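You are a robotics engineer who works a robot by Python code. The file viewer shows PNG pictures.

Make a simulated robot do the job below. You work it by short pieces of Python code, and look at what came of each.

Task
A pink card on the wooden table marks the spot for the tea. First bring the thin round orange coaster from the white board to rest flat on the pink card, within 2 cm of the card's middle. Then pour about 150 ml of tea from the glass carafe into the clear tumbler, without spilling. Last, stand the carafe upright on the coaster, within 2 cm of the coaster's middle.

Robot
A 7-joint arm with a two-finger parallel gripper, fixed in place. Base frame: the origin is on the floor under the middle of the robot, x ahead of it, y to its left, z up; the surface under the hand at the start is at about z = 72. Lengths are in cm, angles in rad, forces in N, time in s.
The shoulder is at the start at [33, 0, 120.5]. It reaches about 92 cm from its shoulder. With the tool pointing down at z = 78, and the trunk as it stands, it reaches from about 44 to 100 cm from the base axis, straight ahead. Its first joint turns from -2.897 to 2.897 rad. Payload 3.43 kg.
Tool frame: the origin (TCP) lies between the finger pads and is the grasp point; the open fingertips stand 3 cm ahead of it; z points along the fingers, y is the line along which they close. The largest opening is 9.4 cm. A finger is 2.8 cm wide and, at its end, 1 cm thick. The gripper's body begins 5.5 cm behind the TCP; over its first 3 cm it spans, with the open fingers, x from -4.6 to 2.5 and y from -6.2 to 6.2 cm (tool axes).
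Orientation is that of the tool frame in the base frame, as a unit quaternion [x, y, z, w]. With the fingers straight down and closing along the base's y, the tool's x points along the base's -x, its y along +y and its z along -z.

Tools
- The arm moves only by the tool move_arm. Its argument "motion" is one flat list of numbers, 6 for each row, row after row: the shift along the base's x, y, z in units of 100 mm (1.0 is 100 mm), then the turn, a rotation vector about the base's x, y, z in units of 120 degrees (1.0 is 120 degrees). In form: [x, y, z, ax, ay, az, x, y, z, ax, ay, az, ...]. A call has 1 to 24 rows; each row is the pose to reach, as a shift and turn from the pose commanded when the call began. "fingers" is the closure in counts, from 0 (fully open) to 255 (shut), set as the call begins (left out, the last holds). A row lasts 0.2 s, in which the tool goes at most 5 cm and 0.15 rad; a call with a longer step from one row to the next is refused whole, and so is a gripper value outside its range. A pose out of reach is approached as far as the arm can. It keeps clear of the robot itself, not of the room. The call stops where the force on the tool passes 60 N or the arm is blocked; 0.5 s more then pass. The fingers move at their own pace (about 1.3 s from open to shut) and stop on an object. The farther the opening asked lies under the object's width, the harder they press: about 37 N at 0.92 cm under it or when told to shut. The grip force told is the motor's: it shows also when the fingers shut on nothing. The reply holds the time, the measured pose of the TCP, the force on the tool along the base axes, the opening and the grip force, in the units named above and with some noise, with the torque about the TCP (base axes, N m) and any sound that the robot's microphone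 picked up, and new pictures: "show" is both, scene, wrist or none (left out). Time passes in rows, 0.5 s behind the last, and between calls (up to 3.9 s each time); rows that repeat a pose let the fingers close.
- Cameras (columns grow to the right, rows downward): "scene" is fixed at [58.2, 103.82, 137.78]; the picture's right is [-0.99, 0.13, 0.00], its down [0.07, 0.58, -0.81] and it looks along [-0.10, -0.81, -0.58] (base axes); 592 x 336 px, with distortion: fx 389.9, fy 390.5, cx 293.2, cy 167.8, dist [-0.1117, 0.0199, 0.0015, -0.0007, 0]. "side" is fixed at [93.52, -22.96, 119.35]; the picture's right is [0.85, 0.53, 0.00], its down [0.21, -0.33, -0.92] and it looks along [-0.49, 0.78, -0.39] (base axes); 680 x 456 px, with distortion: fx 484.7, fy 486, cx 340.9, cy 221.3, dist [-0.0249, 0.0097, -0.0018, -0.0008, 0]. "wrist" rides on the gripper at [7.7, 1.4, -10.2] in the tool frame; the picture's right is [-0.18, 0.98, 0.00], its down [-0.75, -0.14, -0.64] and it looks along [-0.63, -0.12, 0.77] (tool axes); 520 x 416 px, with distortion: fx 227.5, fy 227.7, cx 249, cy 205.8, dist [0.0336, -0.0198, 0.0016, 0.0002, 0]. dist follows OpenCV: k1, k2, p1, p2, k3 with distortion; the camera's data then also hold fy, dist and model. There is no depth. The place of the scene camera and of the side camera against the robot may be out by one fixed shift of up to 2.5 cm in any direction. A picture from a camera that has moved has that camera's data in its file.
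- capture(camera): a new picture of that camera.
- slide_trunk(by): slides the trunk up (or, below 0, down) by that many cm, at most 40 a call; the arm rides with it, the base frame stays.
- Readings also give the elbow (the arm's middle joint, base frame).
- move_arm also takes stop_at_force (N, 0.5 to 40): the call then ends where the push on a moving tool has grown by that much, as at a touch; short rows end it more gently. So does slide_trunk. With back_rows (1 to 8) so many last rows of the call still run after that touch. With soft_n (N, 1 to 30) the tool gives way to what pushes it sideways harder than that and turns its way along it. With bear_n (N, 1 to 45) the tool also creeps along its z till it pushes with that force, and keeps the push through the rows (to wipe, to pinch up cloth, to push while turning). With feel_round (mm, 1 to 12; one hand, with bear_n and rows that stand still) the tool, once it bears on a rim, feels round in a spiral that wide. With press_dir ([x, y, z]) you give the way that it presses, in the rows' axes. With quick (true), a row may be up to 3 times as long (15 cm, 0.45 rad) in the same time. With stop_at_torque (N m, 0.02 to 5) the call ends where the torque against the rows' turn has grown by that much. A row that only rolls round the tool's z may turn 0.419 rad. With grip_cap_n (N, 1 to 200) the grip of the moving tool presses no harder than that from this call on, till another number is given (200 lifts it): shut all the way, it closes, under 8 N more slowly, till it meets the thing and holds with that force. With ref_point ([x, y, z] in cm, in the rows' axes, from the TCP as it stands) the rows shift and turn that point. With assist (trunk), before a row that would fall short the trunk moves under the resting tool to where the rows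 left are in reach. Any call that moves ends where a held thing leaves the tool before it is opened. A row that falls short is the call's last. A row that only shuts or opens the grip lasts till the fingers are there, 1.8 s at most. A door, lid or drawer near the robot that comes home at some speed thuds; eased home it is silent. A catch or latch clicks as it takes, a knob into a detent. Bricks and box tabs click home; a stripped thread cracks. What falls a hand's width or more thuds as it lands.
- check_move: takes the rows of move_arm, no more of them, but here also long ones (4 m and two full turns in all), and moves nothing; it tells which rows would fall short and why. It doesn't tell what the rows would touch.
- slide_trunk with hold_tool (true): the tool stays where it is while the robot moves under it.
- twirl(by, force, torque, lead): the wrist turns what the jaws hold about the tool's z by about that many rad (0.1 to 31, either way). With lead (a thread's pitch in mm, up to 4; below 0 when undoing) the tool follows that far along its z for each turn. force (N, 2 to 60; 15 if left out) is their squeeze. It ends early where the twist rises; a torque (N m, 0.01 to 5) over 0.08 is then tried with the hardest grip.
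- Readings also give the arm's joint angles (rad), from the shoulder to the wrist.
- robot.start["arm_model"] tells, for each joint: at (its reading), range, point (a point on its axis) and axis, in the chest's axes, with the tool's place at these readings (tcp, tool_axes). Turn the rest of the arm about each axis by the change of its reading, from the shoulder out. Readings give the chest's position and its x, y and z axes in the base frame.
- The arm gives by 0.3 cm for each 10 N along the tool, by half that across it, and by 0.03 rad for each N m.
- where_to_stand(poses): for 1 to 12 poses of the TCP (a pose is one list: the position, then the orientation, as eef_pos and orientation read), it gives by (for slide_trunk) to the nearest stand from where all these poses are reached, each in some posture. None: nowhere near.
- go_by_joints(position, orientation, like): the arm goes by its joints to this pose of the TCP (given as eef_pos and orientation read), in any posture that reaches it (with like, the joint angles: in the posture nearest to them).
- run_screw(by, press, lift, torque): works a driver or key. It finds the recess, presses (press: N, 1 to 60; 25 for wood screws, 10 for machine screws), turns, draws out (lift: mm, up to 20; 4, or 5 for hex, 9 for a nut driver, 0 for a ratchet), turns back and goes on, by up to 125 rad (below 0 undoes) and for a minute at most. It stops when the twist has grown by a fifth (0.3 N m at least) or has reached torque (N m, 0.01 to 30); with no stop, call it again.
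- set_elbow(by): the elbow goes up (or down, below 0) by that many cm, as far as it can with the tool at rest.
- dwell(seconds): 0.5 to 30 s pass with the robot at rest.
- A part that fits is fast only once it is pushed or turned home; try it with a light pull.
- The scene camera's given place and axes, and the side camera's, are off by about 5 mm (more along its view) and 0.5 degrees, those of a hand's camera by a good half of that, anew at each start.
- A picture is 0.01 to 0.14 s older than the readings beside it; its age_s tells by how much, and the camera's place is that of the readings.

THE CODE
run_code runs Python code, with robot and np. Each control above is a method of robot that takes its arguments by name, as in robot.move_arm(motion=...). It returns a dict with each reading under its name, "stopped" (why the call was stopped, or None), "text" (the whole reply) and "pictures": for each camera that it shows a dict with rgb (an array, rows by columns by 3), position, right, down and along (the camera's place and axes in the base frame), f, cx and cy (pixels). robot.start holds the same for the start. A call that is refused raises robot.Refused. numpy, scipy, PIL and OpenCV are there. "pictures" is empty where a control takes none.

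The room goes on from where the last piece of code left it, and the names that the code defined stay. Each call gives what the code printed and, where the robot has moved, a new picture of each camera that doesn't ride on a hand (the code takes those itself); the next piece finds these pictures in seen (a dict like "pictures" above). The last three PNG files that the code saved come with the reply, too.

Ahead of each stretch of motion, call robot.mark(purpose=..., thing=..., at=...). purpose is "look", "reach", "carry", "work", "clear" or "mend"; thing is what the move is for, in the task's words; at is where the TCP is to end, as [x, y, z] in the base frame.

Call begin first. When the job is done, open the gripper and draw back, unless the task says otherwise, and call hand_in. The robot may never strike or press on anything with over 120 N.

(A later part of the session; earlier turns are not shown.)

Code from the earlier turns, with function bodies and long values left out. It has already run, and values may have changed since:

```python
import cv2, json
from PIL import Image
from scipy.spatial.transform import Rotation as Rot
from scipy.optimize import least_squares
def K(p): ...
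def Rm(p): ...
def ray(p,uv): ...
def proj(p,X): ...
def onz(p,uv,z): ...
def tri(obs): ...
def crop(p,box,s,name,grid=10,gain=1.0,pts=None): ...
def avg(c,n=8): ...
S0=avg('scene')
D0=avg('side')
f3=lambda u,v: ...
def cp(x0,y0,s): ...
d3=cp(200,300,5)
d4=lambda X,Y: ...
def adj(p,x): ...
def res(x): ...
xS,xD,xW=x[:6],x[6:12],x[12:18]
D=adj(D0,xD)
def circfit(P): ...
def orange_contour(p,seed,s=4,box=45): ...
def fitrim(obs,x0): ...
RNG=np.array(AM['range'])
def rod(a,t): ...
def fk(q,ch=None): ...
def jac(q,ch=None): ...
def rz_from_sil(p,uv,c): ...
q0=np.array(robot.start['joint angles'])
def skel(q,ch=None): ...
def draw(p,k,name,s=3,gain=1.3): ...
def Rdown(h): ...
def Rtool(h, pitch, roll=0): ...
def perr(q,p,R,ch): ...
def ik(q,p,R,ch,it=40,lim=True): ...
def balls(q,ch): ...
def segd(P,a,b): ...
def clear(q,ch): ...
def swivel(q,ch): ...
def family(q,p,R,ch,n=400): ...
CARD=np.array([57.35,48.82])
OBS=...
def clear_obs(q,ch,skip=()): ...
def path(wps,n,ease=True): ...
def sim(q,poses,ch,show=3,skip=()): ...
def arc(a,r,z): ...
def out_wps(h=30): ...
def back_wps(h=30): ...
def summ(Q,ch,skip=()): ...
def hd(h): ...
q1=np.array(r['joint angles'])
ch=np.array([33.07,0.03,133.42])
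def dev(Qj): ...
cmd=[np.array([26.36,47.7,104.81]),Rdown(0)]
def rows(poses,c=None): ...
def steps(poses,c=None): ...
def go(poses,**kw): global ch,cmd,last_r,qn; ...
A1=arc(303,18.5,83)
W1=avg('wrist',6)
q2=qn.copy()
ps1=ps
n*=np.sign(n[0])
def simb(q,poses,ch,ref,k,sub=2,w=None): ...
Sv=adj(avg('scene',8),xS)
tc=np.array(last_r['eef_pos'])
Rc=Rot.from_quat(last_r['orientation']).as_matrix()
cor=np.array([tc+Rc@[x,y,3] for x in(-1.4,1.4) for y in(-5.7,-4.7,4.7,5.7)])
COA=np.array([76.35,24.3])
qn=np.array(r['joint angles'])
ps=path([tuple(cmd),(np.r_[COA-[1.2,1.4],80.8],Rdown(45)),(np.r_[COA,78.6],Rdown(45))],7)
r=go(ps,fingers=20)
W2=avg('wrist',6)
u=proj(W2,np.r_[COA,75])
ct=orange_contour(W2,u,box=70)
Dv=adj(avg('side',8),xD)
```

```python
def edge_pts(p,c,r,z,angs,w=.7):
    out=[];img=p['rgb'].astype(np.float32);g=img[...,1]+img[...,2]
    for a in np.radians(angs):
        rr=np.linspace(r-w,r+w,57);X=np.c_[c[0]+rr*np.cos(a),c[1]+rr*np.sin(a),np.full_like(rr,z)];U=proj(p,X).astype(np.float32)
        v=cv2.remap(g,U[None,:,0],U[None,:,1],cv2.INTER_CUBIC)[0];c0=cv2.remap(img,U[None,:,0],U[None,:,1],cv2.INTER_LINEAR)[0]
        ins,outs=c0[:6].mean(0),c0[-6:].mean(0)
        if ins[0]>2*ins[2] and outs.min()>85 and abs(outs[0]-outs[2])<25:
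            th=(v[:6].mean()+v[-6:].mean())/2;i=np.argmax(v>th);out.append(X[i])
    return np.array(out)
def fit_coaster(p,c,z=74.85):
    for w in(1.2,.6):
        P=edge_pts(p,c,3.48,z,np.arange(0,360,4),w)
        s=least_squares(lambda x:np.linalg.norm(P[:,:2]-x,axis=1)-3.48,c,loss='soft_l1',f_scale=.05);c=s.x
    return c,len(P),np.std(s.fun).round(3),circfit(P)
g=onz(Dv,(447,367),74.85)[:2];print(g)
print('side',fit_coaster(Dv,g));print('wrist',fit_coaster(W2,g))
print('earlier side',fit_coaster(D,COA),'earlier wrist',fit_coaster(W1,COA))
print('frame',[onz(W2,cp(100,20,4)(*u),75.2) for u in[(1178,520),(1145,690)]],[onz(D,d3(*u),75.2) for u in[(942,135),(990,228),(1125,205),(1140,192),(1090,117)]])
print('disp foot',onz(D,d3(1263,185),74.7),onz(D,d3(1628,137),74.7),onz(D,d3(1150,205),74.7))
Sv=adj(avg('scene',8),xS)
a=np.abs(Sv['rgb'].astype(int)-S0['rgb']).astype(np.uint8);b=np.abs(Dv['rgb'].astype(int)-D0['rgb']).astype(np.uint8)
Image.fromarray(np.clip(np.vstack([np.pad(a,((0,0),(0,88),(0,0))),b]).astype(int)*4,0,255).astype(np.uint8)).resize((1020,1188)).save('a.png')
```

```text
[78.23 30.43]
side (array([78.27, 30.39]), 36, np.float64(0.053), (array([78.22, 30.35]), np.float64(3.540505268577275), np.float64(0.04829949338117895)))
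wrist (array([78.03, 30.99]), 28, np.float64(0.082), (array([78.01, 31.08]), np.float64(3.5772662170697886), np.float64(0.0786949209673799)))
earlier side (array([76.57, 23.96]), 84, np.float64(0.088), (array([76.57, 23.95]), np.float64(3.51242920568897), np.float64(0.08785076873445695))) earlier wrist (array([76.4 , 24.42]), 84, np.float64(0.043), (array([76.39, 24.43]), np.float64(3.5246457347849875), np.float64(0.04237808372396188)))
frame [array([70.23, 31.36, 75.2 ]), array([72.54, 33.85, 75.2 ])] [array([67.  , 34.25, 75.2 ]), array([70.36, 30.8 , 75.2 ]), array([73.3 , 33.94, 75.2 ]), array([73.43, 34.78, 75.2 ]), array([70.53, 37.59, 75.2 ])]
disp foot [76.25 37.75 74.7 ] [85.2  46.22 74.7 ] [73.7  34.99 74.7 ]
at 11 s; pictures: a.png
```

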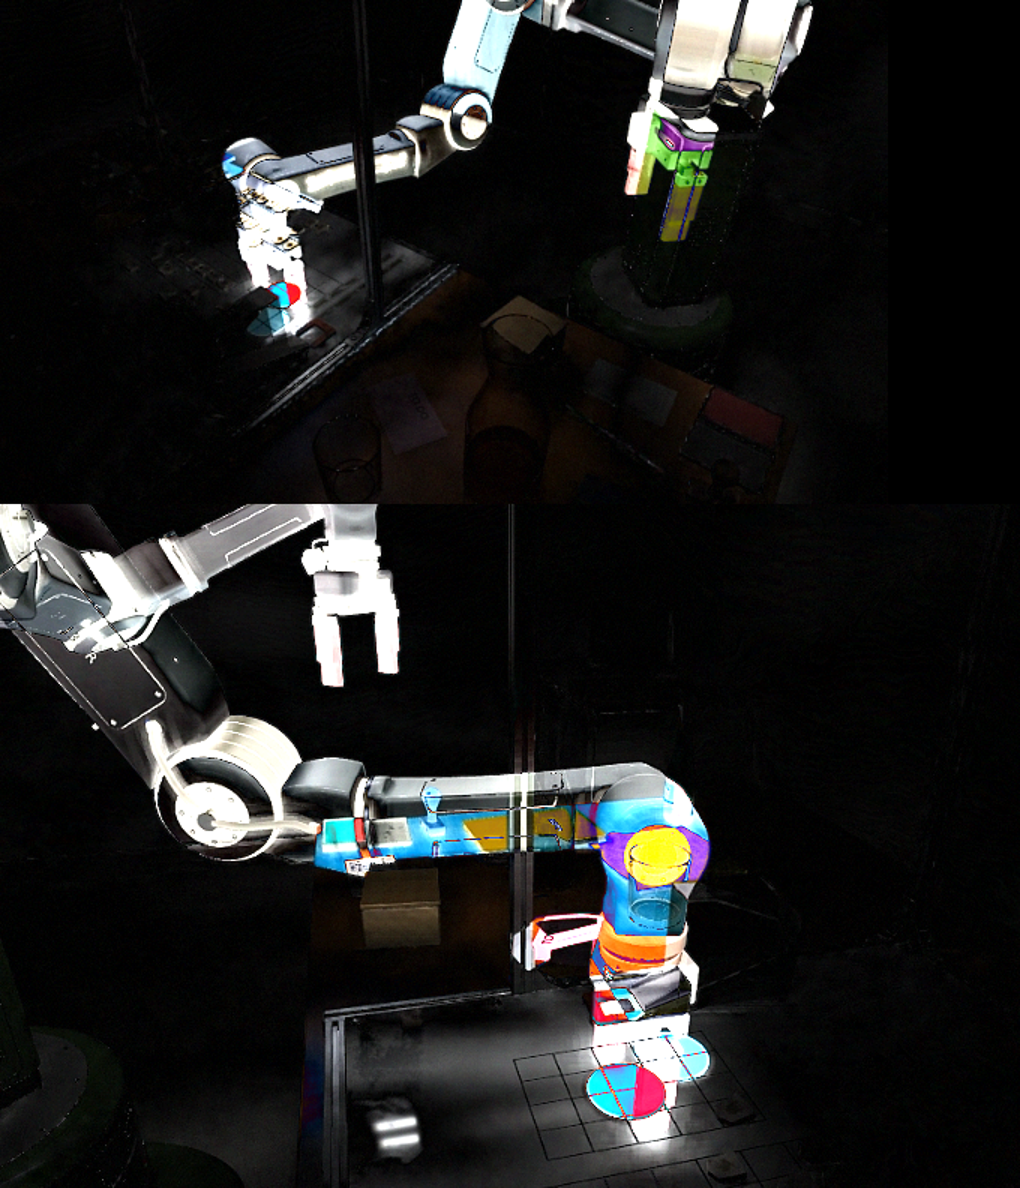

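```python
COA=np.array([78.05,30.8]);q3=qn.copy()
for n in('disp1','disp2','disp3'):OBS.pop(n,None)
# chute as a box; hand as boxes
C0=np.array([75.6,37.5]);UA=np.array([.712,.702]);UB=np.array([-.702,.712])
def boxpts(x,y,z,n=7): return np.array([[a,b,c] for a in np.linspace(*x,n) for b in np.linspace(*y,2*n) for c in np.linspace(*z,n)])
HAND=np.vstack([boxpts((-2.9,2.9),(-6.8,6.8),(-12,-5.5)),boxpts((-4.7,-2),(-3.5,4),(-12,-5.5)),boxpts((-1.4,1.4),(-6.4,-4.3),(-5.5,3),3),boxpts((-1.4,1.4),(4.3,6.4),(-5.5,3),3),boxpts((5.7,10.2),(-.8,3.6),(-14,-8.8),4)])
def chute(p,R):
    X=p+HAND@R.T;a=(X[:,:2]-C0)@UA;b=(X[:,:2]-C0)@UB
    return np.sqrt(np.maximum(0,np.maximum(-a,a-14.5))**2+np.maximum(0,np.maximum(-b,b-3.3))**2+np.maximum(0,X[:,2]-87.4)**2).min().round(1)
print([(h,chute(np.r_[COA,77.7],Rdown(h))) for h in range(45,150,10)])
for h in(105,115):
    ps=path([tuple(cmd),(np.array([76.6,25.5,80]),Rdown(h-25)),(np.r_[COA-[.3,1.5],79.5],Rdown(h-3)),(np.r_[COA,78.4],Rdown(h))],12)
    print([chute(*p) for p in ps]);Q=sim(q3,ps,ch,3)
p=np.r_[COA,77.7];last=999
for qq in family(Q[-1],p,Rdown(110),ch,80):
    s=swivel(qq,ch)
    if abs(s-last)>10: last=s;print('   ',int(s),qq,skel(qq,ch)['el'].round(0),*clear(qq,ch))
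```

```text
[(45, np.float64(0.1)), (55, np.float64(1.2)), (65, np.float64(1.1)), (75, np.float64(1.1)), (85, np.float64(1.8)), (95, np.float64(2.2)), (105, np.float64(2.4)), (115, np.float64(2.4)), (125, np.float64(2.2)), (135, np.float64(1.8)), (145, np.float64(1.3))]
[np.float64(6.8), np.float64(7.0), np.float64(6.9), np.float64(6.9), np.float64(6.9), np.float64(6.9), np.float64(6.9), np.float64(6.4), np.float64(5.5), np.float64(4.3), np.float64(3.1), np.float64(2.4)]
  [76.4 24.5 79.4] [-0.86  0.38  0.32  1.31 -0.12 -1.67 -0.46] 165 2.6 fore 19.2 27.1 22.6 box fore 
  [76.5 25.2 80. ] [-0.83  0.39  0.26  1.31 -0.1  -1.68 -0.74] 166 2.3 fore 18.8 27.1 22.8 box fore 
  [77.2 27.4 79.8] [-0.8   0.43  0.19  1.23 -0.08 -1.66 -1.01] 167 1.5 fore 19.5 27.1 23.0 box fore 
  [78.  30.8 78.4] [-0.79  0.52  0.13  1.05 -0.06 -1.56 -1.15] 165 -0.2 fore 20.2 27.1 22.9 tumbler wrist 
[np.float64(6.9), np.float64(7.0), np.float64(7.0), np.float64(7.1), np.float64(7.3), np.float64(7.4), np.float64(7.4), np.float64(7.0), np.float64(6.0), np.float64(4.5), np.float64(3.2), np.float64(2.4)]
  [76.4 24.4 79.4] [-0.86  0.38  0.31  1.31 -0.11 -1.67 -0.49] 165 2.6 fore 19.2 27.1 22.6 box fore 
  [76.5 25.1 79.9] [-0.82  0.38  0.25  1.31 -0.09 -1.69 -0.83] 167 2.4 fore 18.8 27.1 22.9 box fore 
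  [77.1 26.9 79.9] [-0.79  0.42  0.17  1.25 -0.07 -1.66 -1.15] 167 1.7 fore 19.3 27.1 23.1 box fore 
  [78.  30.8 78.4] [-0.77  0.51  0.1   1.05 -0.05 -1.56 -1.32] 166 -0.1 fore 20.2 27.1 22.9 tumbler wrist 
    -36 [-0.29  1.43 -2.56  1.28  1.77 -0.58 -0.38] [ 67.  12. 125.] 4.5 wrist -0.6 27.1
    -48 [-0.21  1.38 -2.44  1.28  1.61 -0.69 -0.36] [ 68.  10. 123.] 4.5 wrist 1.5 27.1
    -60 [-0.13  1.3  -2.3   1.28  1.47 -0.81 -0.36] [ 68.   7. 121.] 4.5 wrist 4.3 27.1
    -73 [-0.07  1.22 -2.16  1.28  1.34 -0.93 -0.39] [ 67.   5. 119.] 4.5 wrist 6.8 27.1
    -83 [-0.03  1.14 -2.05  1.27  1.25 -1.02 -0.42] [ 66.   4. 116.] 4.5 wrist 8.9 27.1
    -95 [ 0.01  1.04 -1.91  1.26  1.12 -1.13 -0.48] [ 65.   3. 114.] 4.5 wrist 11.7 27.1
    -107 [ 0.03  0.94 -1.76  1.24  1.   -1.23 -0.54] [ 63.   3. 111.] 4.5 wrist 14.5 27.1
    -119 [ 0.02  0.84 -1.6   1.23  0.88 -1.32 -0.62] [ 61.   3. 109.] 4.6 wrist 17.0 27.1
    -130 [-0.    0.75 -1.44  1.2   0.76 -1.39 -0.69] [ 59.   4. 107.] 4.5 fore 18.7 27.1
    -140 [-0.05  0.67 -1.26  1.18  0.64 -1.45 -0.77] [ 57.   5. 105.] 4.1 fore 19.5 27.1
    -151 [-0.14  0.6  -1.04  1.16  0.51 -1.5  -0.86] [ 55.   6. 104.] 3.6 fore 20.1 27.1
    -163 [-0.28  0.54 -0.78  1.12  0.37 -1.53 -0.96] [ 53.   8. 103.] 2.8 fore 20.5 27.1
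    -174 [-0.45  0.51 -0.47  1.09  0.22 -1.55 -1.06] [ 51.  11. 103.] 1.9 fore 20.7 27.1
    179 [-0.56  0.5  -0.28  1.07  0.13 -1.55 -1.12] [ 50.  12. 103.] 1.3 fore 20.7 27.1
    168 [-0.74  0.51  0.03  1.03 -0.02 -1.54 -1.21] [ 49.  14. 103.] 0.1 fore 20.6 27.1
    157 [-0.9   0.55  0.34  0.99 -0.18 -1.52 -1.31] [ 48.  17. 104.] -0.9 fore 20.2 27.1
    147 [-1.02  0.61  0.61  0.96 -0.33 -1.48 -1.39] [ 47.  19. 105.] -2.2 fore 19.5 27.1
    136 [-1.1   0.68  0.87  0.92 -0.51 -1.43 -1.48] [ 47.  21. 106.] -3.5 fore 17.3 27.1
    126 [-1.15  0.76  1.08  0.89 -0.67 -1.37 -1.55] [ 47.  23. 108.] -4.3 fore 15.1 27.1
    115 [-1.17  0.85  1.29  0.86 -0.84 -1.29 -1.61] [ 47.  25. 110.] -4.9 fore 12.7 27.1
    105 [-1.17  0.93  1.49  0.84 -1.02 -1.21 -1.66] [ 48.  26. 112.] -5.8 fore 10.3 27.1
    95 [-1.16  1.02  1.69  0.82 -1.21 -1.13 -1.7 ] [ 49.  27. 114.] -5.2 fore 7.9 27.1
    83 [-1.13  1.11  1.91  0.81 -1.43 -1.02 -1.72] [ 50.  28. 116.] -4.6 fore 5.2 27.1
    72 [-1.08  1.2   2.13  0.81 -1.67 -0.91 -1.72] [ 52.  28. 118.] -4.9 fore 2.8 27.1
    61 [-1.03  1.27  2.34  0.82 -1.91 -0.81 -1.7 ] [ 53.  28. 120.] -5.1 fore 1.0 27.1
    51 [-0.97  1.33  2.54  0.84 -2.15 -0.71 -1.65] [ 55.  28. 122.] -5.4 fore -1.0 27.1
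at 11 s; pictures: none, as the robot has not moved
```

```python
def with_swivel(q,p,R,target):
    q,e=ik(q,p,R,ch,100);F_=family(q,p,R,ch,70)
    return min(F_,key=lambda qq:abs((swivel(qq,ch)-target+180)%360-180))
for st,Hh,sw in [(np.array([76.35,24.3,78.6]),np.array([77,27,82.]),-150),(np.array([75.8,23.7,82]),np.array([77,27,82.]),-150),(np.array([75.8,23.7,82]),np.array([77,27,82.]),-160)]:
    qa,_=ik(q3,st,Rdown(45),ch);qb=with_swivel(qa,Hh,Rdown(105),sw);print(qa,qb)
    for s in np.linspace(0,1,7):
        q=qa+(qb-qa)*s;k=skel(q,ch);print('  ',k['tcp'].round(1),k['R'][:,2],int(swivel(q,ch)),*clear(q,ch),chute(k['tcp'],k['R']))
    Q=sim(qb,path([(Hh,Rdown(105)),(np.r_[COA-[.1,.4],79.8],Rdown(105)),(np.r_[COA,77.7],Rdown(105))],6),ch,3)
```

```text
[-0.89  0.38  0.36  1.29 -0.13 -1.65 -0.25] [ 0.09  0.56 -1.19  1.44  0.52 -1.66 -0.75]
   [76.3 24.3 78.6] [-0. -0. -1.] 164 2.6 fore 20.0 27.1 6.7
   [78.6 27.2 81.7] [ 0.05  0.06 -1.  ] 170 2.7 fore 17.6 27.1 4.5
   [80.  29.2 84.1] [ 0.08  0.09 -0.99] 177 3.1 fore 15.9 27.1 4.0
   [80.6 30.3 85.5] [ 0.1   0.11 -0.99] -175 3.6 fore 14.7 27.1 3.9
   [80.3 30.4 85.6] [ 0.09  0.1  -0.99] -166 4.2 fore 14.5 27.1 4.7
   [79.1 29.3 84.4] [ 0.06  0.06 -1.  ] -158 4.5 fore 15.1 27.1 4.8
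   [77. 27. 82.] [-0.  0. -1.] -149 4.4 wrist 16.7 27.1 5.8
  [77.8 30.  80.5] [-0.03  0.62 -1.17  1.3   0.57 -1.57 -0.72] -146 4.1 fore 18.2 27.1 24.8 tumbler body 
  [78.  30.8 77.7] [-0.09  0.64 -1.17  1.17  0.59 -1.47 -0.72] -145 3.9 fore 19.8 27.1 23.4 tumbler body 
[-0.9   0.36  0.37  1.42 -0.13 -1.76 -0.25] [ 0.09  0.56 -1.19  1.44  0.52 -1.66 -0.75]
   [75.8 23.7 82. ] [-0. -0. -1.] 165 2.8 fore 16.5 27.1 7.4
   [77.8 27.1 84.5] [ 0.05  0.06 -1.  ] 170 2.4 fore 14.7 27.1 5.6
   [79.1 29.4 86.3] [ 0.08  0.1  -0.99] 177 2.5 fore 13.6 27.1 4.2
   [79.7 30.7 87.2] [ 0.09  0.11 -0.99] -175 3.0 fore 12.9 27.1 3.8
   [79.6 30.8 86.7] [ 0.08  0.1  -0.99] -167 3.6 fore 13.2 27.1 4.7
   [78.7 29.6 85. ] [ 0.05  0.06 -1.  ] -158 4.1 fore 14.6 27.1 4.9
   [77. 27. 82.] [-0.  0. -1.] -149 4.4 wrist 16.7 27.1 5.8
  [77.8 30.  80.5] [-0.03  0.62 -1.17  1.3   0.57 -1.57 -0.71] -146 4.1 fore 18.2 27.1 24.8 tumbler body 
  [78.  30.8 77.7] [-0.09  0.64 -1.17  1.17  0.59 -1.47 -0.72] -145 3.9 fore 19.8 27.1 23.4 tumbler body 
[-0.9   0.36  0.37  1.42 -0.13 -1.76 -0.25] [-0.05  0.48 -0.94  1.42  0.38 -1.7  -0.85]
   [75.8 23.7 82. ] [-0. -0. -1.] 165 2.8 fore 16.5 27.1 7.4
   [77.2 26.  83.6] [ 0.03  0.04 -1.  ] 170 2.6 fore 15.3 27.1 6.0
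   [78.2 27.6 84.7] [ 0.05  0.06 -1.  ] 175 2.7 fore 14.7 27.1 5.3
   [78.7 28.6 85.2] [ 0.06  0.07 -1.  ] -179 3.0 fore 14.5 27.1 5.1
   [78.7 28.8 84.9] [ 0.05  0.06 -1.  ] -173 3.5 fore 14.7 27.1 5.2
   [78.1 28.3 83.8] [ 0.03  0.04 -1.  ] -166 3.8 fore 15.5 27.1 5.3
   [77. 27. 82.] [-0. -0. -1.] -159 4.2 fore 16.9 27.1 5.8
  [77.8 30.  80.5] [-0.14  0.55 -0.94  1.27  0.43 -1.61 -0.81] -157 3.5 fore 18.6 27.1 24.8 tumbler body 
  [78.  30.8 77.7] [-0.19  0.57 -0.94  1.14  0.46 -1.51 -0.81] -156 3.3 fore 20.3 27.1 23.4 tumbler wrist
at 11 s; pictures: none, as the robot has not moved
```

```python
Hh=np.array([77.0,27.0,81.0]);RH=Rdown(105)
qb=with_swivel(q3,Hh,RH,-154)
print(qb,[(skel(q3+(qb-q3)*s,ch)['tcp'].round(1),clear(q3+(qb-q3)*s,ch)[0]) for s in(.03,.1,.5,.9)])
robot.mark(purpose='reach',thing='orange coaster',at=[78.05,30.8,77.7])
r=robot.go_by_joints(position=[float(v) for v in Hh],orientation=[float(v) for v in Rot.from_matrix(RH).as_quat()],like=[float(v) for v in qb]);print(r['text'])
qn=np.array(r['joint angles']);cmd=[Hh.copy(),RH.copy()];print(swivel(qn,ch),clear(qn,ch))
W3=avg('wrist',6);crop(W3,(100,20,440,280),4,'a.png',grid=20,gain=1.2)
print('wrist',fit_coaster(W3,COA))
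```

```text
[ 0.03  0.52 -1.09  1.4   0.46 -1.65 -0.8 ] [(array([76.9, 24.9, 78.9]), np.float64(2.6)), (array([77.8, 25.9, 80. ]), np.float64(2.7)), (array([80.3, 29.3, 84. ]), np.float64(3.7)), (array([78.2, 28.1, 82.3]), np.float64(4.5))]
time_s: 13.9
eef_pos: [76.92, 26.95, 80.97]
orientation: [0.794, -0.608, -0.001, -0.001]
contact_force: [-0.4, 0.3, -0.7]
wrist_torque: [0.02, 0.02, 0.0]
opening: 8.68
finger_force: 0.1
joint angles: [0.037, 0.524, -1.093, 1.401, 0.464, -1.648, -0.799]
elbow: [53.07, 2.65, 102.46]
trunk travel left (down, up): [-53.0, 8.0]
chest position: [33.02, 0.02, 133.49]
chest axes: [[1.0, 0.0, -0.0002], [0.0, 1.0, 0.0], [0.0002, 0.0, 1.0]]
-153.71568852704831 (np.float64(4.6), 'fore', np.float64(17.8), np.float64(27.1))
wrist (array([78.09, 30.81]), 76, np.float64(0.067), (array([78.07, 30.8 ]), np.float64(3.5199158660695624), np.float64(0.06594771812580312)))
at 14 s; pictures: scene, side, a.png
```

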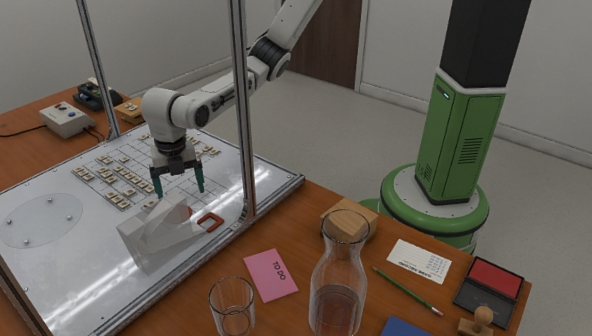

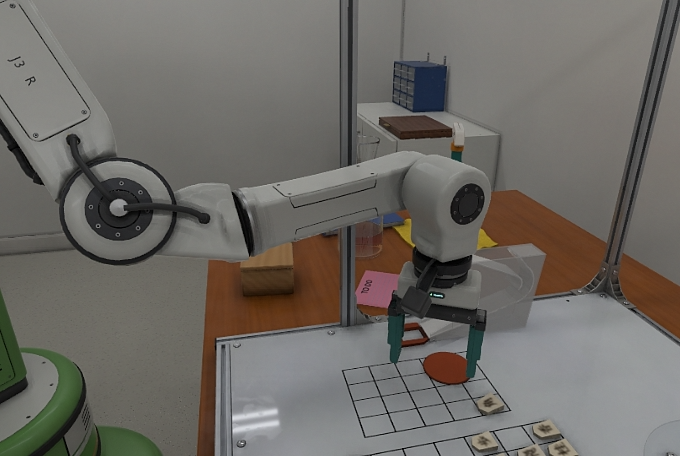

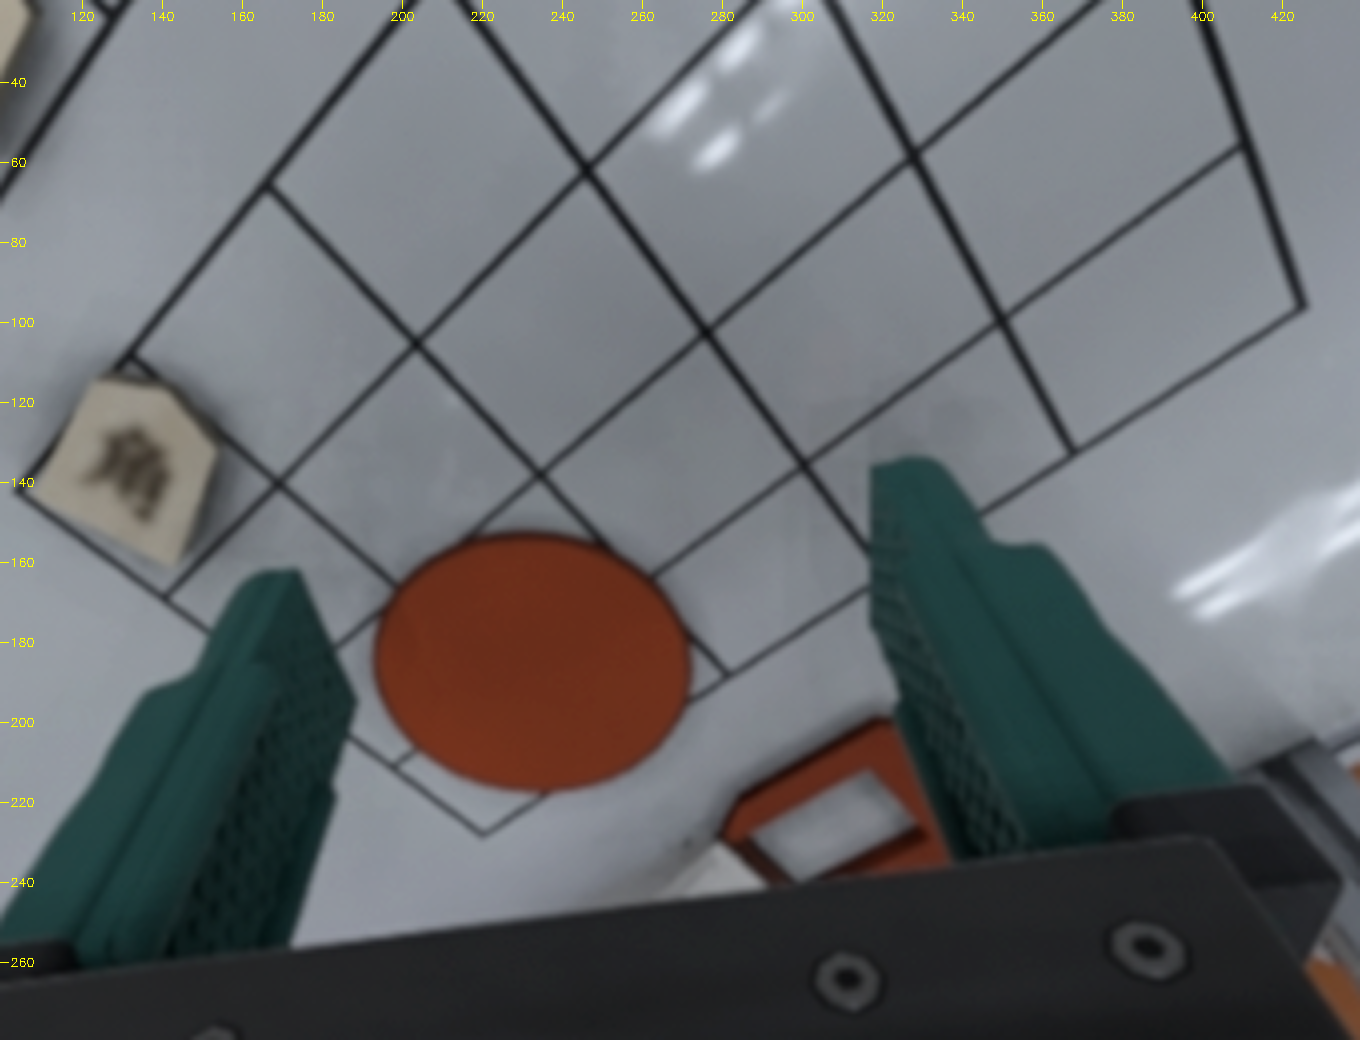

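```python
COA=np.array([78.06,30.72])
ps=path([tuple(cmd),(np.r_[COA-[.2,.7],79.7],RH),(np.r_[COA,78.4],RH)],9,ease=False)+[(np.r_[COA,z],RH) for z in np.arange(78.25,77.1,-.12)]
r=go(ps,stop_at_force=3)
W4=avg('wrist',6);crop(W4,(100,20,440,280),4,'a.png',grid=20,gain=1.2)
print('wrist',fit_coaster(W4,COA))
Dv=adj(avg('side',8),xD)
crop(Dv,(390,270,520,400),8,'b.png',gain=1.3)
```

```text
!!! STOPPED stopped in row 14: the force on the tool changed by as much as was asked; the commanded pose now lies on the row's line, as far along as the tool got
time_s: 17.6 | eef_pos: [77.99, 30.7, 77.98] | orientation: [0.793, -0.609, -0.001, -0.001] | contact_force: [0.4, -0.1, 1.4] | wrist_torque: [-0.06, 0.06, 0.01] | opening: 8.68 | finger_force: 0.1 | joint angles: [-0.124, 0.607, -1.075, 1.171, 0.529, -1.499, -0.763] | elbow: [54.97, 6.04, 104.12] | joints allow a turn about the tool's z of: [4.014, -2.618] |  chest [33.02, 0.02, 133.48]
["joints allow a turn about the tool's z of: [4.014, -2.618]", "stopped in row 14: the force on the tool changed by as much as was asked; the commanded pose now lies on the row's line, as far along as the tool got"]
err [-0.07 -0.02  0.81] [ 0.16  0.02 -0.05] swivel -150 3.7 fore 19.9 27.1
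wrist (array([78.14, 30.93]), 54, np.float64(0.057), (array([78.12, 30.89]), np.float64(3.559019204792417), np.float64(0.04699900951699678)))
at 18 s; pictures: scene, side, a.png, b.png
```

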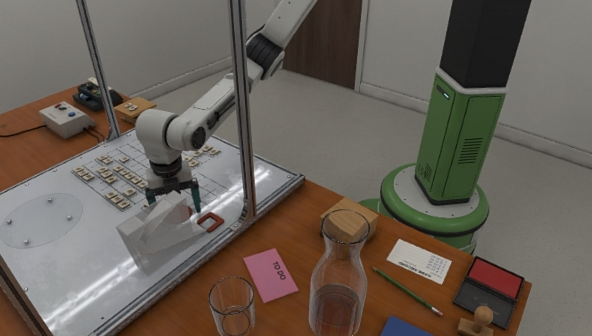

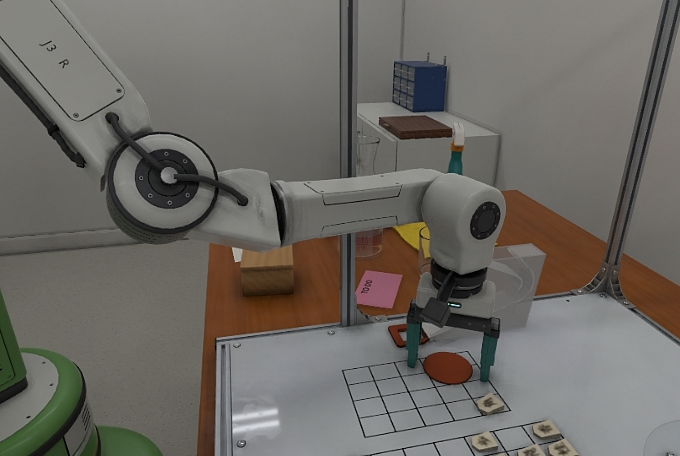

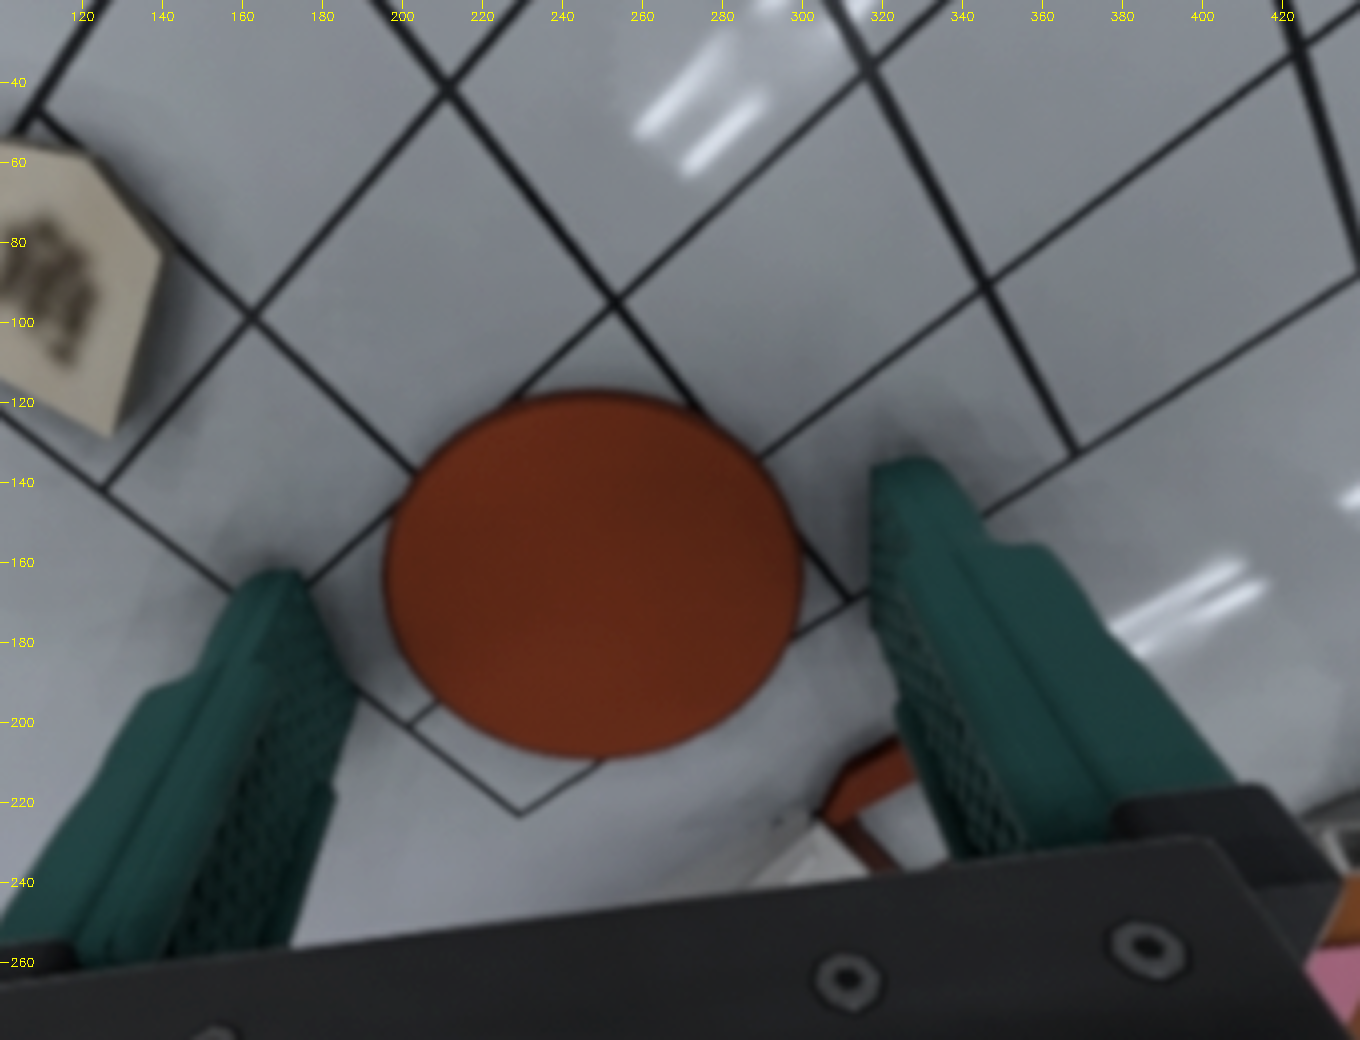

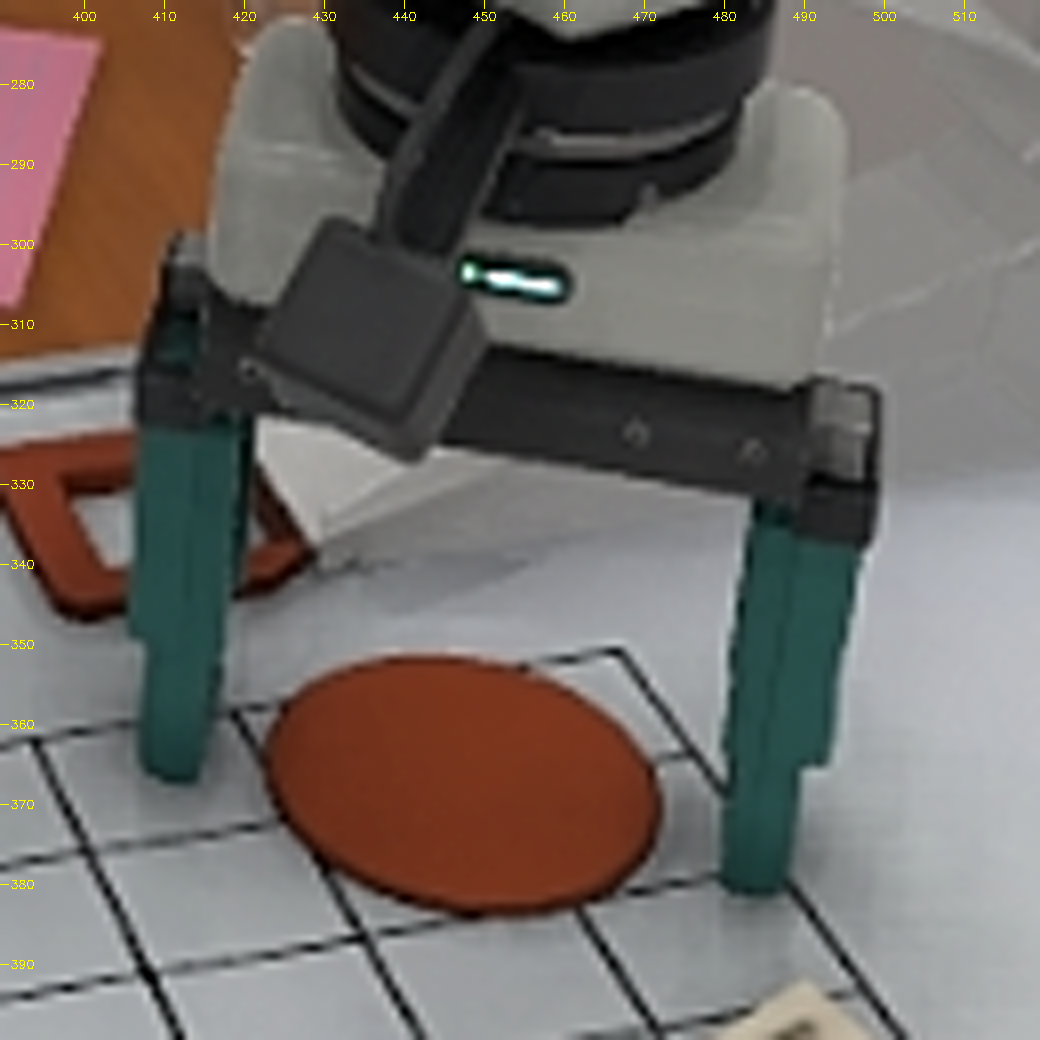

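```python
cmd=[np.r_[COA,77.97],RH.copy()]
r=go([tuple(cmd)],fingers=255,grip_cap_n=15)
W5=avg('wrist',6);crop(W5,(100,20,440,280),3,'a.png',grid=20,gain=1.2)
print('wrist',fit_coaster(W5,COA,75.1))
Dv=adj(avg('side',8),xD)
crop(Dv,(390,320,520,400),8,'b.png',gain=1.3)
```

```text
time_s: 19.1 | eef_pos: [78.0, 30.75, 77.97] | orientation: [0.793, -0.609, -0.001, -0.001] | contact_force: [-0.3, -0.2, 1.4] | mean force: [-0.28, 0.12, 1.35] | wrist_torque: [-0.02, -0.03, -0.01] | opening: 6.64 | finger_force: 13.3 | joint angles: [-0.126, 0.609, -1.075, 1.168, 0.531, -1.497, -0.761] | elbow: [54.97, 6.04, 104.12] | joints allow a turn about the tool's z of: [4.014, -2.618] |  chest [33.01, 0.02, 133.49]
['mean force: [-0.28, 0.12, 1.35]', "joints allow a turn about the tool's z of: [4.014, -2.618]"]
err [-0.06  0.03  0.  ] [ 0.16  0.02 -0.05] swivel -150 3.7 fore 19.9 27.1
wrist (array([78.1 , 30.73]), 49, np.float64(0.055), (array([78.1 , 30.72]), np.float64(3.495217836743521), np.float64(0.05465324516981983)))
at 19 s; pictures: scene, side, a.png, b.png
```

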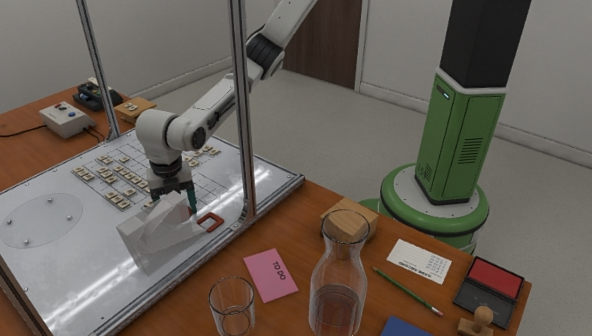

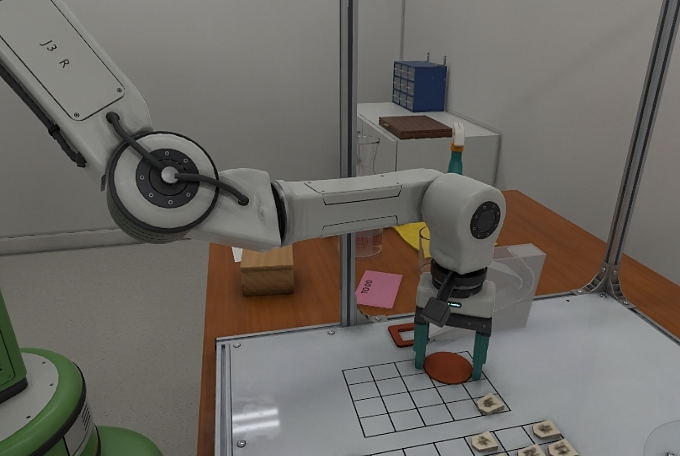

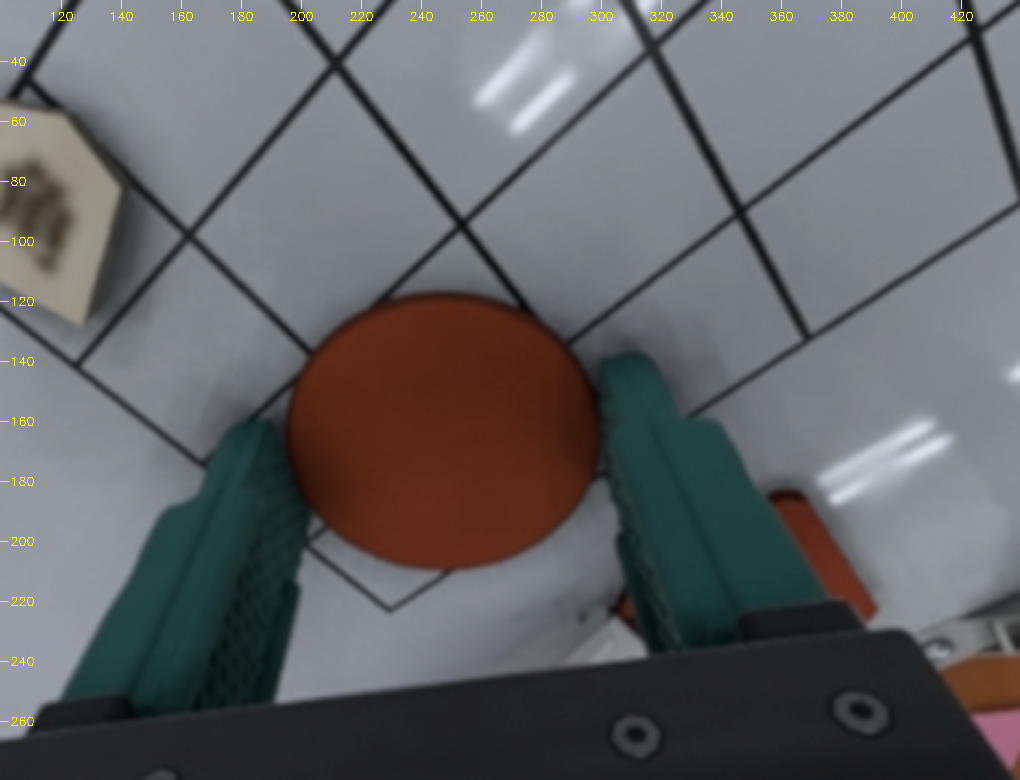

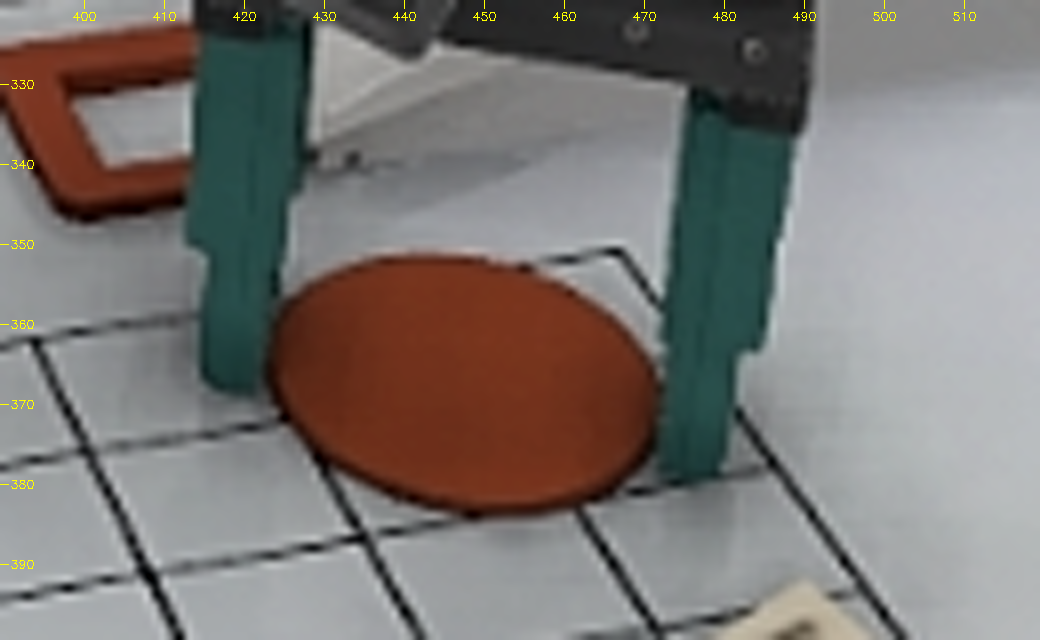

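```python
q4=qn.copy()
# which bias fits the moves seen so far?
tests=[(q1,ps1,q2)]
psb=path([(A1,Rdown(45)),(np.array([76.35-1.2,24.3-1.4,80.8]),Rdown(45)),(np.array([76.35,24.3,78.6]),Rdown(45))],7)
tests.append((np.array([-1.005,0.157,0.475,1.733,-0.077,-1.874,-0.272]),psb,q3))
psc=path([(Hh,RH),(np.r_[COA-[.2,.7],79.7],RH),(np.r_[COA,78.4],RH)],9,ease=False)+[(np.r_[COA,z],RH) for z in np.arange(78.25,77.9,-.12)]
tests.append((np.array([0.037,0.524,-1.093,1.401,0.464,-1.648,-0.799]),psc,q4))
mid=lambda q:RNG.mean(1)-q
for k in(0,.003,.006,.01,.015,.02,.03):print(k,[(simb(a,p_,ch,mid,k)[-1][2]-b[2]).round(3) for a,p_,b in tests])
B1=arc(178,13.5,84.2)
bw=[tuple(cmd),(np.r_[COA-[.25,.9],80.3],RH),(np.array([76.3,24.5,82.3]),RH),(arc(305,18.3,83),RH),(arc(270,16.5,83),RH),(arc(228,14.5,83.5),RH),(B1,RH)]
bw2=[(B1,RH),(arc(135,14.3,83.3),Rdown(108)),(np.r_[CARD-[.8,.5],78.5],Rdown(112)),(np.r_[CARD,76],Rdown(112))]
ps=path(bw,24);print(steps(ps),min(chute(*p) for p in ps));ps2=path(bw2,10)
for k in(0,.01,.03,.1):
    Q=simb(q4,ps,ch,mid,k);Q2=simb(Q[-1],ps2,ch,mid,k)
    print(k,Q[-1],int(swivel(Q[-1],ch)),*summ(Q,ch));print('     ',Q2[-1],int(swivel(Q2[-1],ch)),*summ(Q2,ch))
print(robot.check_move(motion=rows(ps))['text'])
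```

```text
0 [np.float64(0.689), np.float64(0.069), np.float64(-0.009)]
0.003 [np.float64(0.566), np.float64(0.044), np.float64(0.018)]
0.006 [np.float64(0.464), np.float64(0.018), np.float64(0.045)]
0.01 [np.float64(0.385), np.float64(-0.014), np.float64(0.078)]
0.015 [np.float64(-0.174), np.float64(-0.054), np.float64(0.118)]
0.02 [np.float64(-0.092), np.float64(-0.091), np.float64(0.155)]
0.03 [np.float64(0.025), np.float64(-0.16), np.float64(0.221)]
(np.float64(2.76), 0.0) 2.6
0 [ 0.58 -0.47 -1.53  1.86 -0.48 -1.81 -1.01] 144 (np.float64(3.7), 'fore') 15.2 (np.float64(3.4), 'box', 'finger') lim [2.28 0.67 1.04 0.5  2.34 0.1  1.62] dq 0.11
      [ 1.53 -0.73 -2.16  0.83 -0.61 -1.34 -1.03] 129 (np.float64(4.0), 'cam') 17.6 (np.float64(1.6), 'cartop', 'wrist') lim [1.33 0.42 0.41 0.74 2.26 0.21 1.94] dq 0.15
0.01 [ 0.25 -0.07 -1.55  1.94 -0.07 -1.94 -0.56] 173 (np.float64(3.7), 'fore') 15.2 (np.float64(3.4), 'box', 'finger') lim [2.47 0.78 1.02 0.48 2.34 0.07 1.7 ] dq 0.11
      [-0.6   0.66 -1.23  1.11  0.63 -1.4  -0.32] -142 (np.float64(2.5), 'fore') 17.6 (np.float64(2.2), 'box', 'finger') lim [2.26 1.24 0.95 0.63 2.24 0.07 2.62] dq 0.22
0.03 [-0.36 -0.02 -0.98  1.95 -0.02 -1.94 -0.5 ] 177 (np.float64(3.7), 'fore') 15.2 (np.float64(3.4), 'box', 'finger') lim [2.5  0.86 1.52 0.46 2.35 0.07 1.76] dq 0.1
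      [-0.75  0.57 -0.88  1.07  0.43 -1.46 -0.46] -159 (np.float64(4.0), 'cam') 17.6 (np.float64(2.2), 'box', 'finger') lim [2.11 1.17 1.58 0.64 2.44 0.07 2.54] dq 0.13
0.1 [-0.65 -0.02 -0.69  1.95 -0.01 -1.94 -0.49] 178 (np.float64(3.5), 'fore') 15.2 (np.float64(3.4), 'box', 'finger') lim [2.21 0.91 1.57 0.44 2.38 0.07 1.81] dq 0.09
      [-0.85  0.54 -0.69  1.05  0.33 -1.48 -0.52] -166 (np.float64(4.0), 'cam') 17.6 (np.float64(2.2), 'box', 'finger') lim [2.01 1.17 1.85 0.64 2.53 0.07 2.49] dq 0.13
every row is in reach
at 19 s; pictures: scene, side
```

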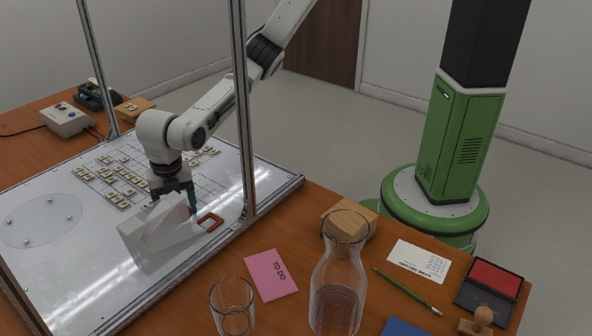

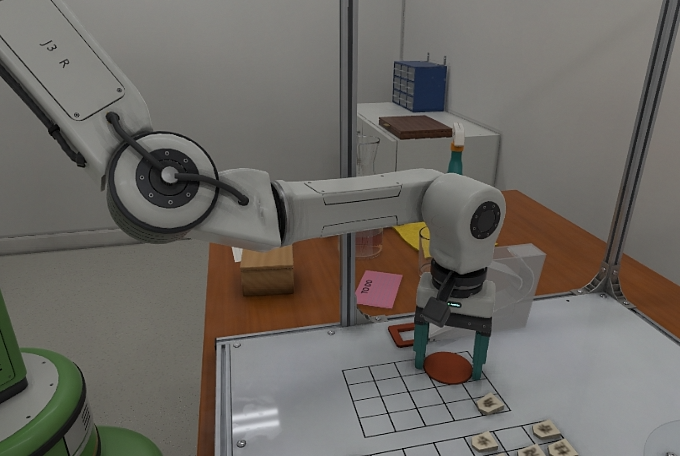

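```python
B2=arc(138,14.5,83.5)
bw=[tuple(cmd),(np.r_[COA-[.25,.9],80.3],RH),(np.array([76.3,24.5,82.3]),RH),(arc(305,18.3,83),RH),(arc(270,16.5,83),RH),(arc(228,14.5,83.5),RH),(arc(180,13.7,84.2),RH),(B2,RH)]
ps=path(bw,24);print(steps(ps),min(chute(*p) for p in ps));psd=ps
for k in(0,.005,.01,.03):
    Q=simb(q4,ps,ch,mid,k);print(k,Q[-1],int(swivel(Q[-1],ch)),*summ(Q,ch)[:3])
t=robot.check_move(motion=rows(ps))['text'];print(t);assert 'every row' in t
robot.mark(purpose='carry',thing='orange coaster',at=[57.3,48.8,75.2])
r=go(ps)
W6=avg('wrist',6);crop(W6,(0,0,520,330),3,'a.png',grid=20,gain=1.3)
```

```text
(np.float64(3.27), 0.0) 2.6
0 [ 1.02 -0.59 -1.89  1.51 -0.56 -1.69 -0.97] 138 (np.float64(3.7), 'fore') 15.2 (np.float64(2.4), 'box', 'finger')
0.005 [ 1.05 -0.51 -2.    1.52 -0.47 -1.74 -0.9 ] 144 (np.float64(3.7), 'fore') 15.2 (np.float64(2.4), 'box', 'finger')
0.01 [ 1.08 -0.46 -2.09  1.54 -0.41 -1.76 -0.85] 148 (np.float64(3.7), 'fore') 15.2 (np.float64(2.4), 'box', 'finger')
0.03 [-0.52  0.31 -1.02  1.68  0.28 -1.84 -0.24] -165 (np.float64(3.7), 'fore') 15.2 (np.float64(2.4), 'box', 'finger')
every row is in reach
time_s: 24.3 | eef_pos: [49.72, 42.4, 83.55] | orientation: [0.793, -0.609, -0.001, -0.001] | contact_force: [0.1, -0.6, -1.0] | wrist_torque: [-0.02, 0.0, 0.02] | opening: 6.64 | finger_force: 13.4 | joint angles: [1.023, -0.581, -1.904, 1.501, -0.55, -1.691, -0.967] | elbow: [24.39, 19.87, 102.95] | joints allow a turn about the tool's z of: [4.363, -2.269] |  chest [33.0, 0.03, 133.49]
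["joints allow a turn about the tool's z of: [4.363, -2.269]"]
err [-0.    0.1   0.05] [ 0.16  0.02 -0.05] swivel 138 6.2 cam 18.9 22.3
at 24 s; pictures: scene, side, a.png
```

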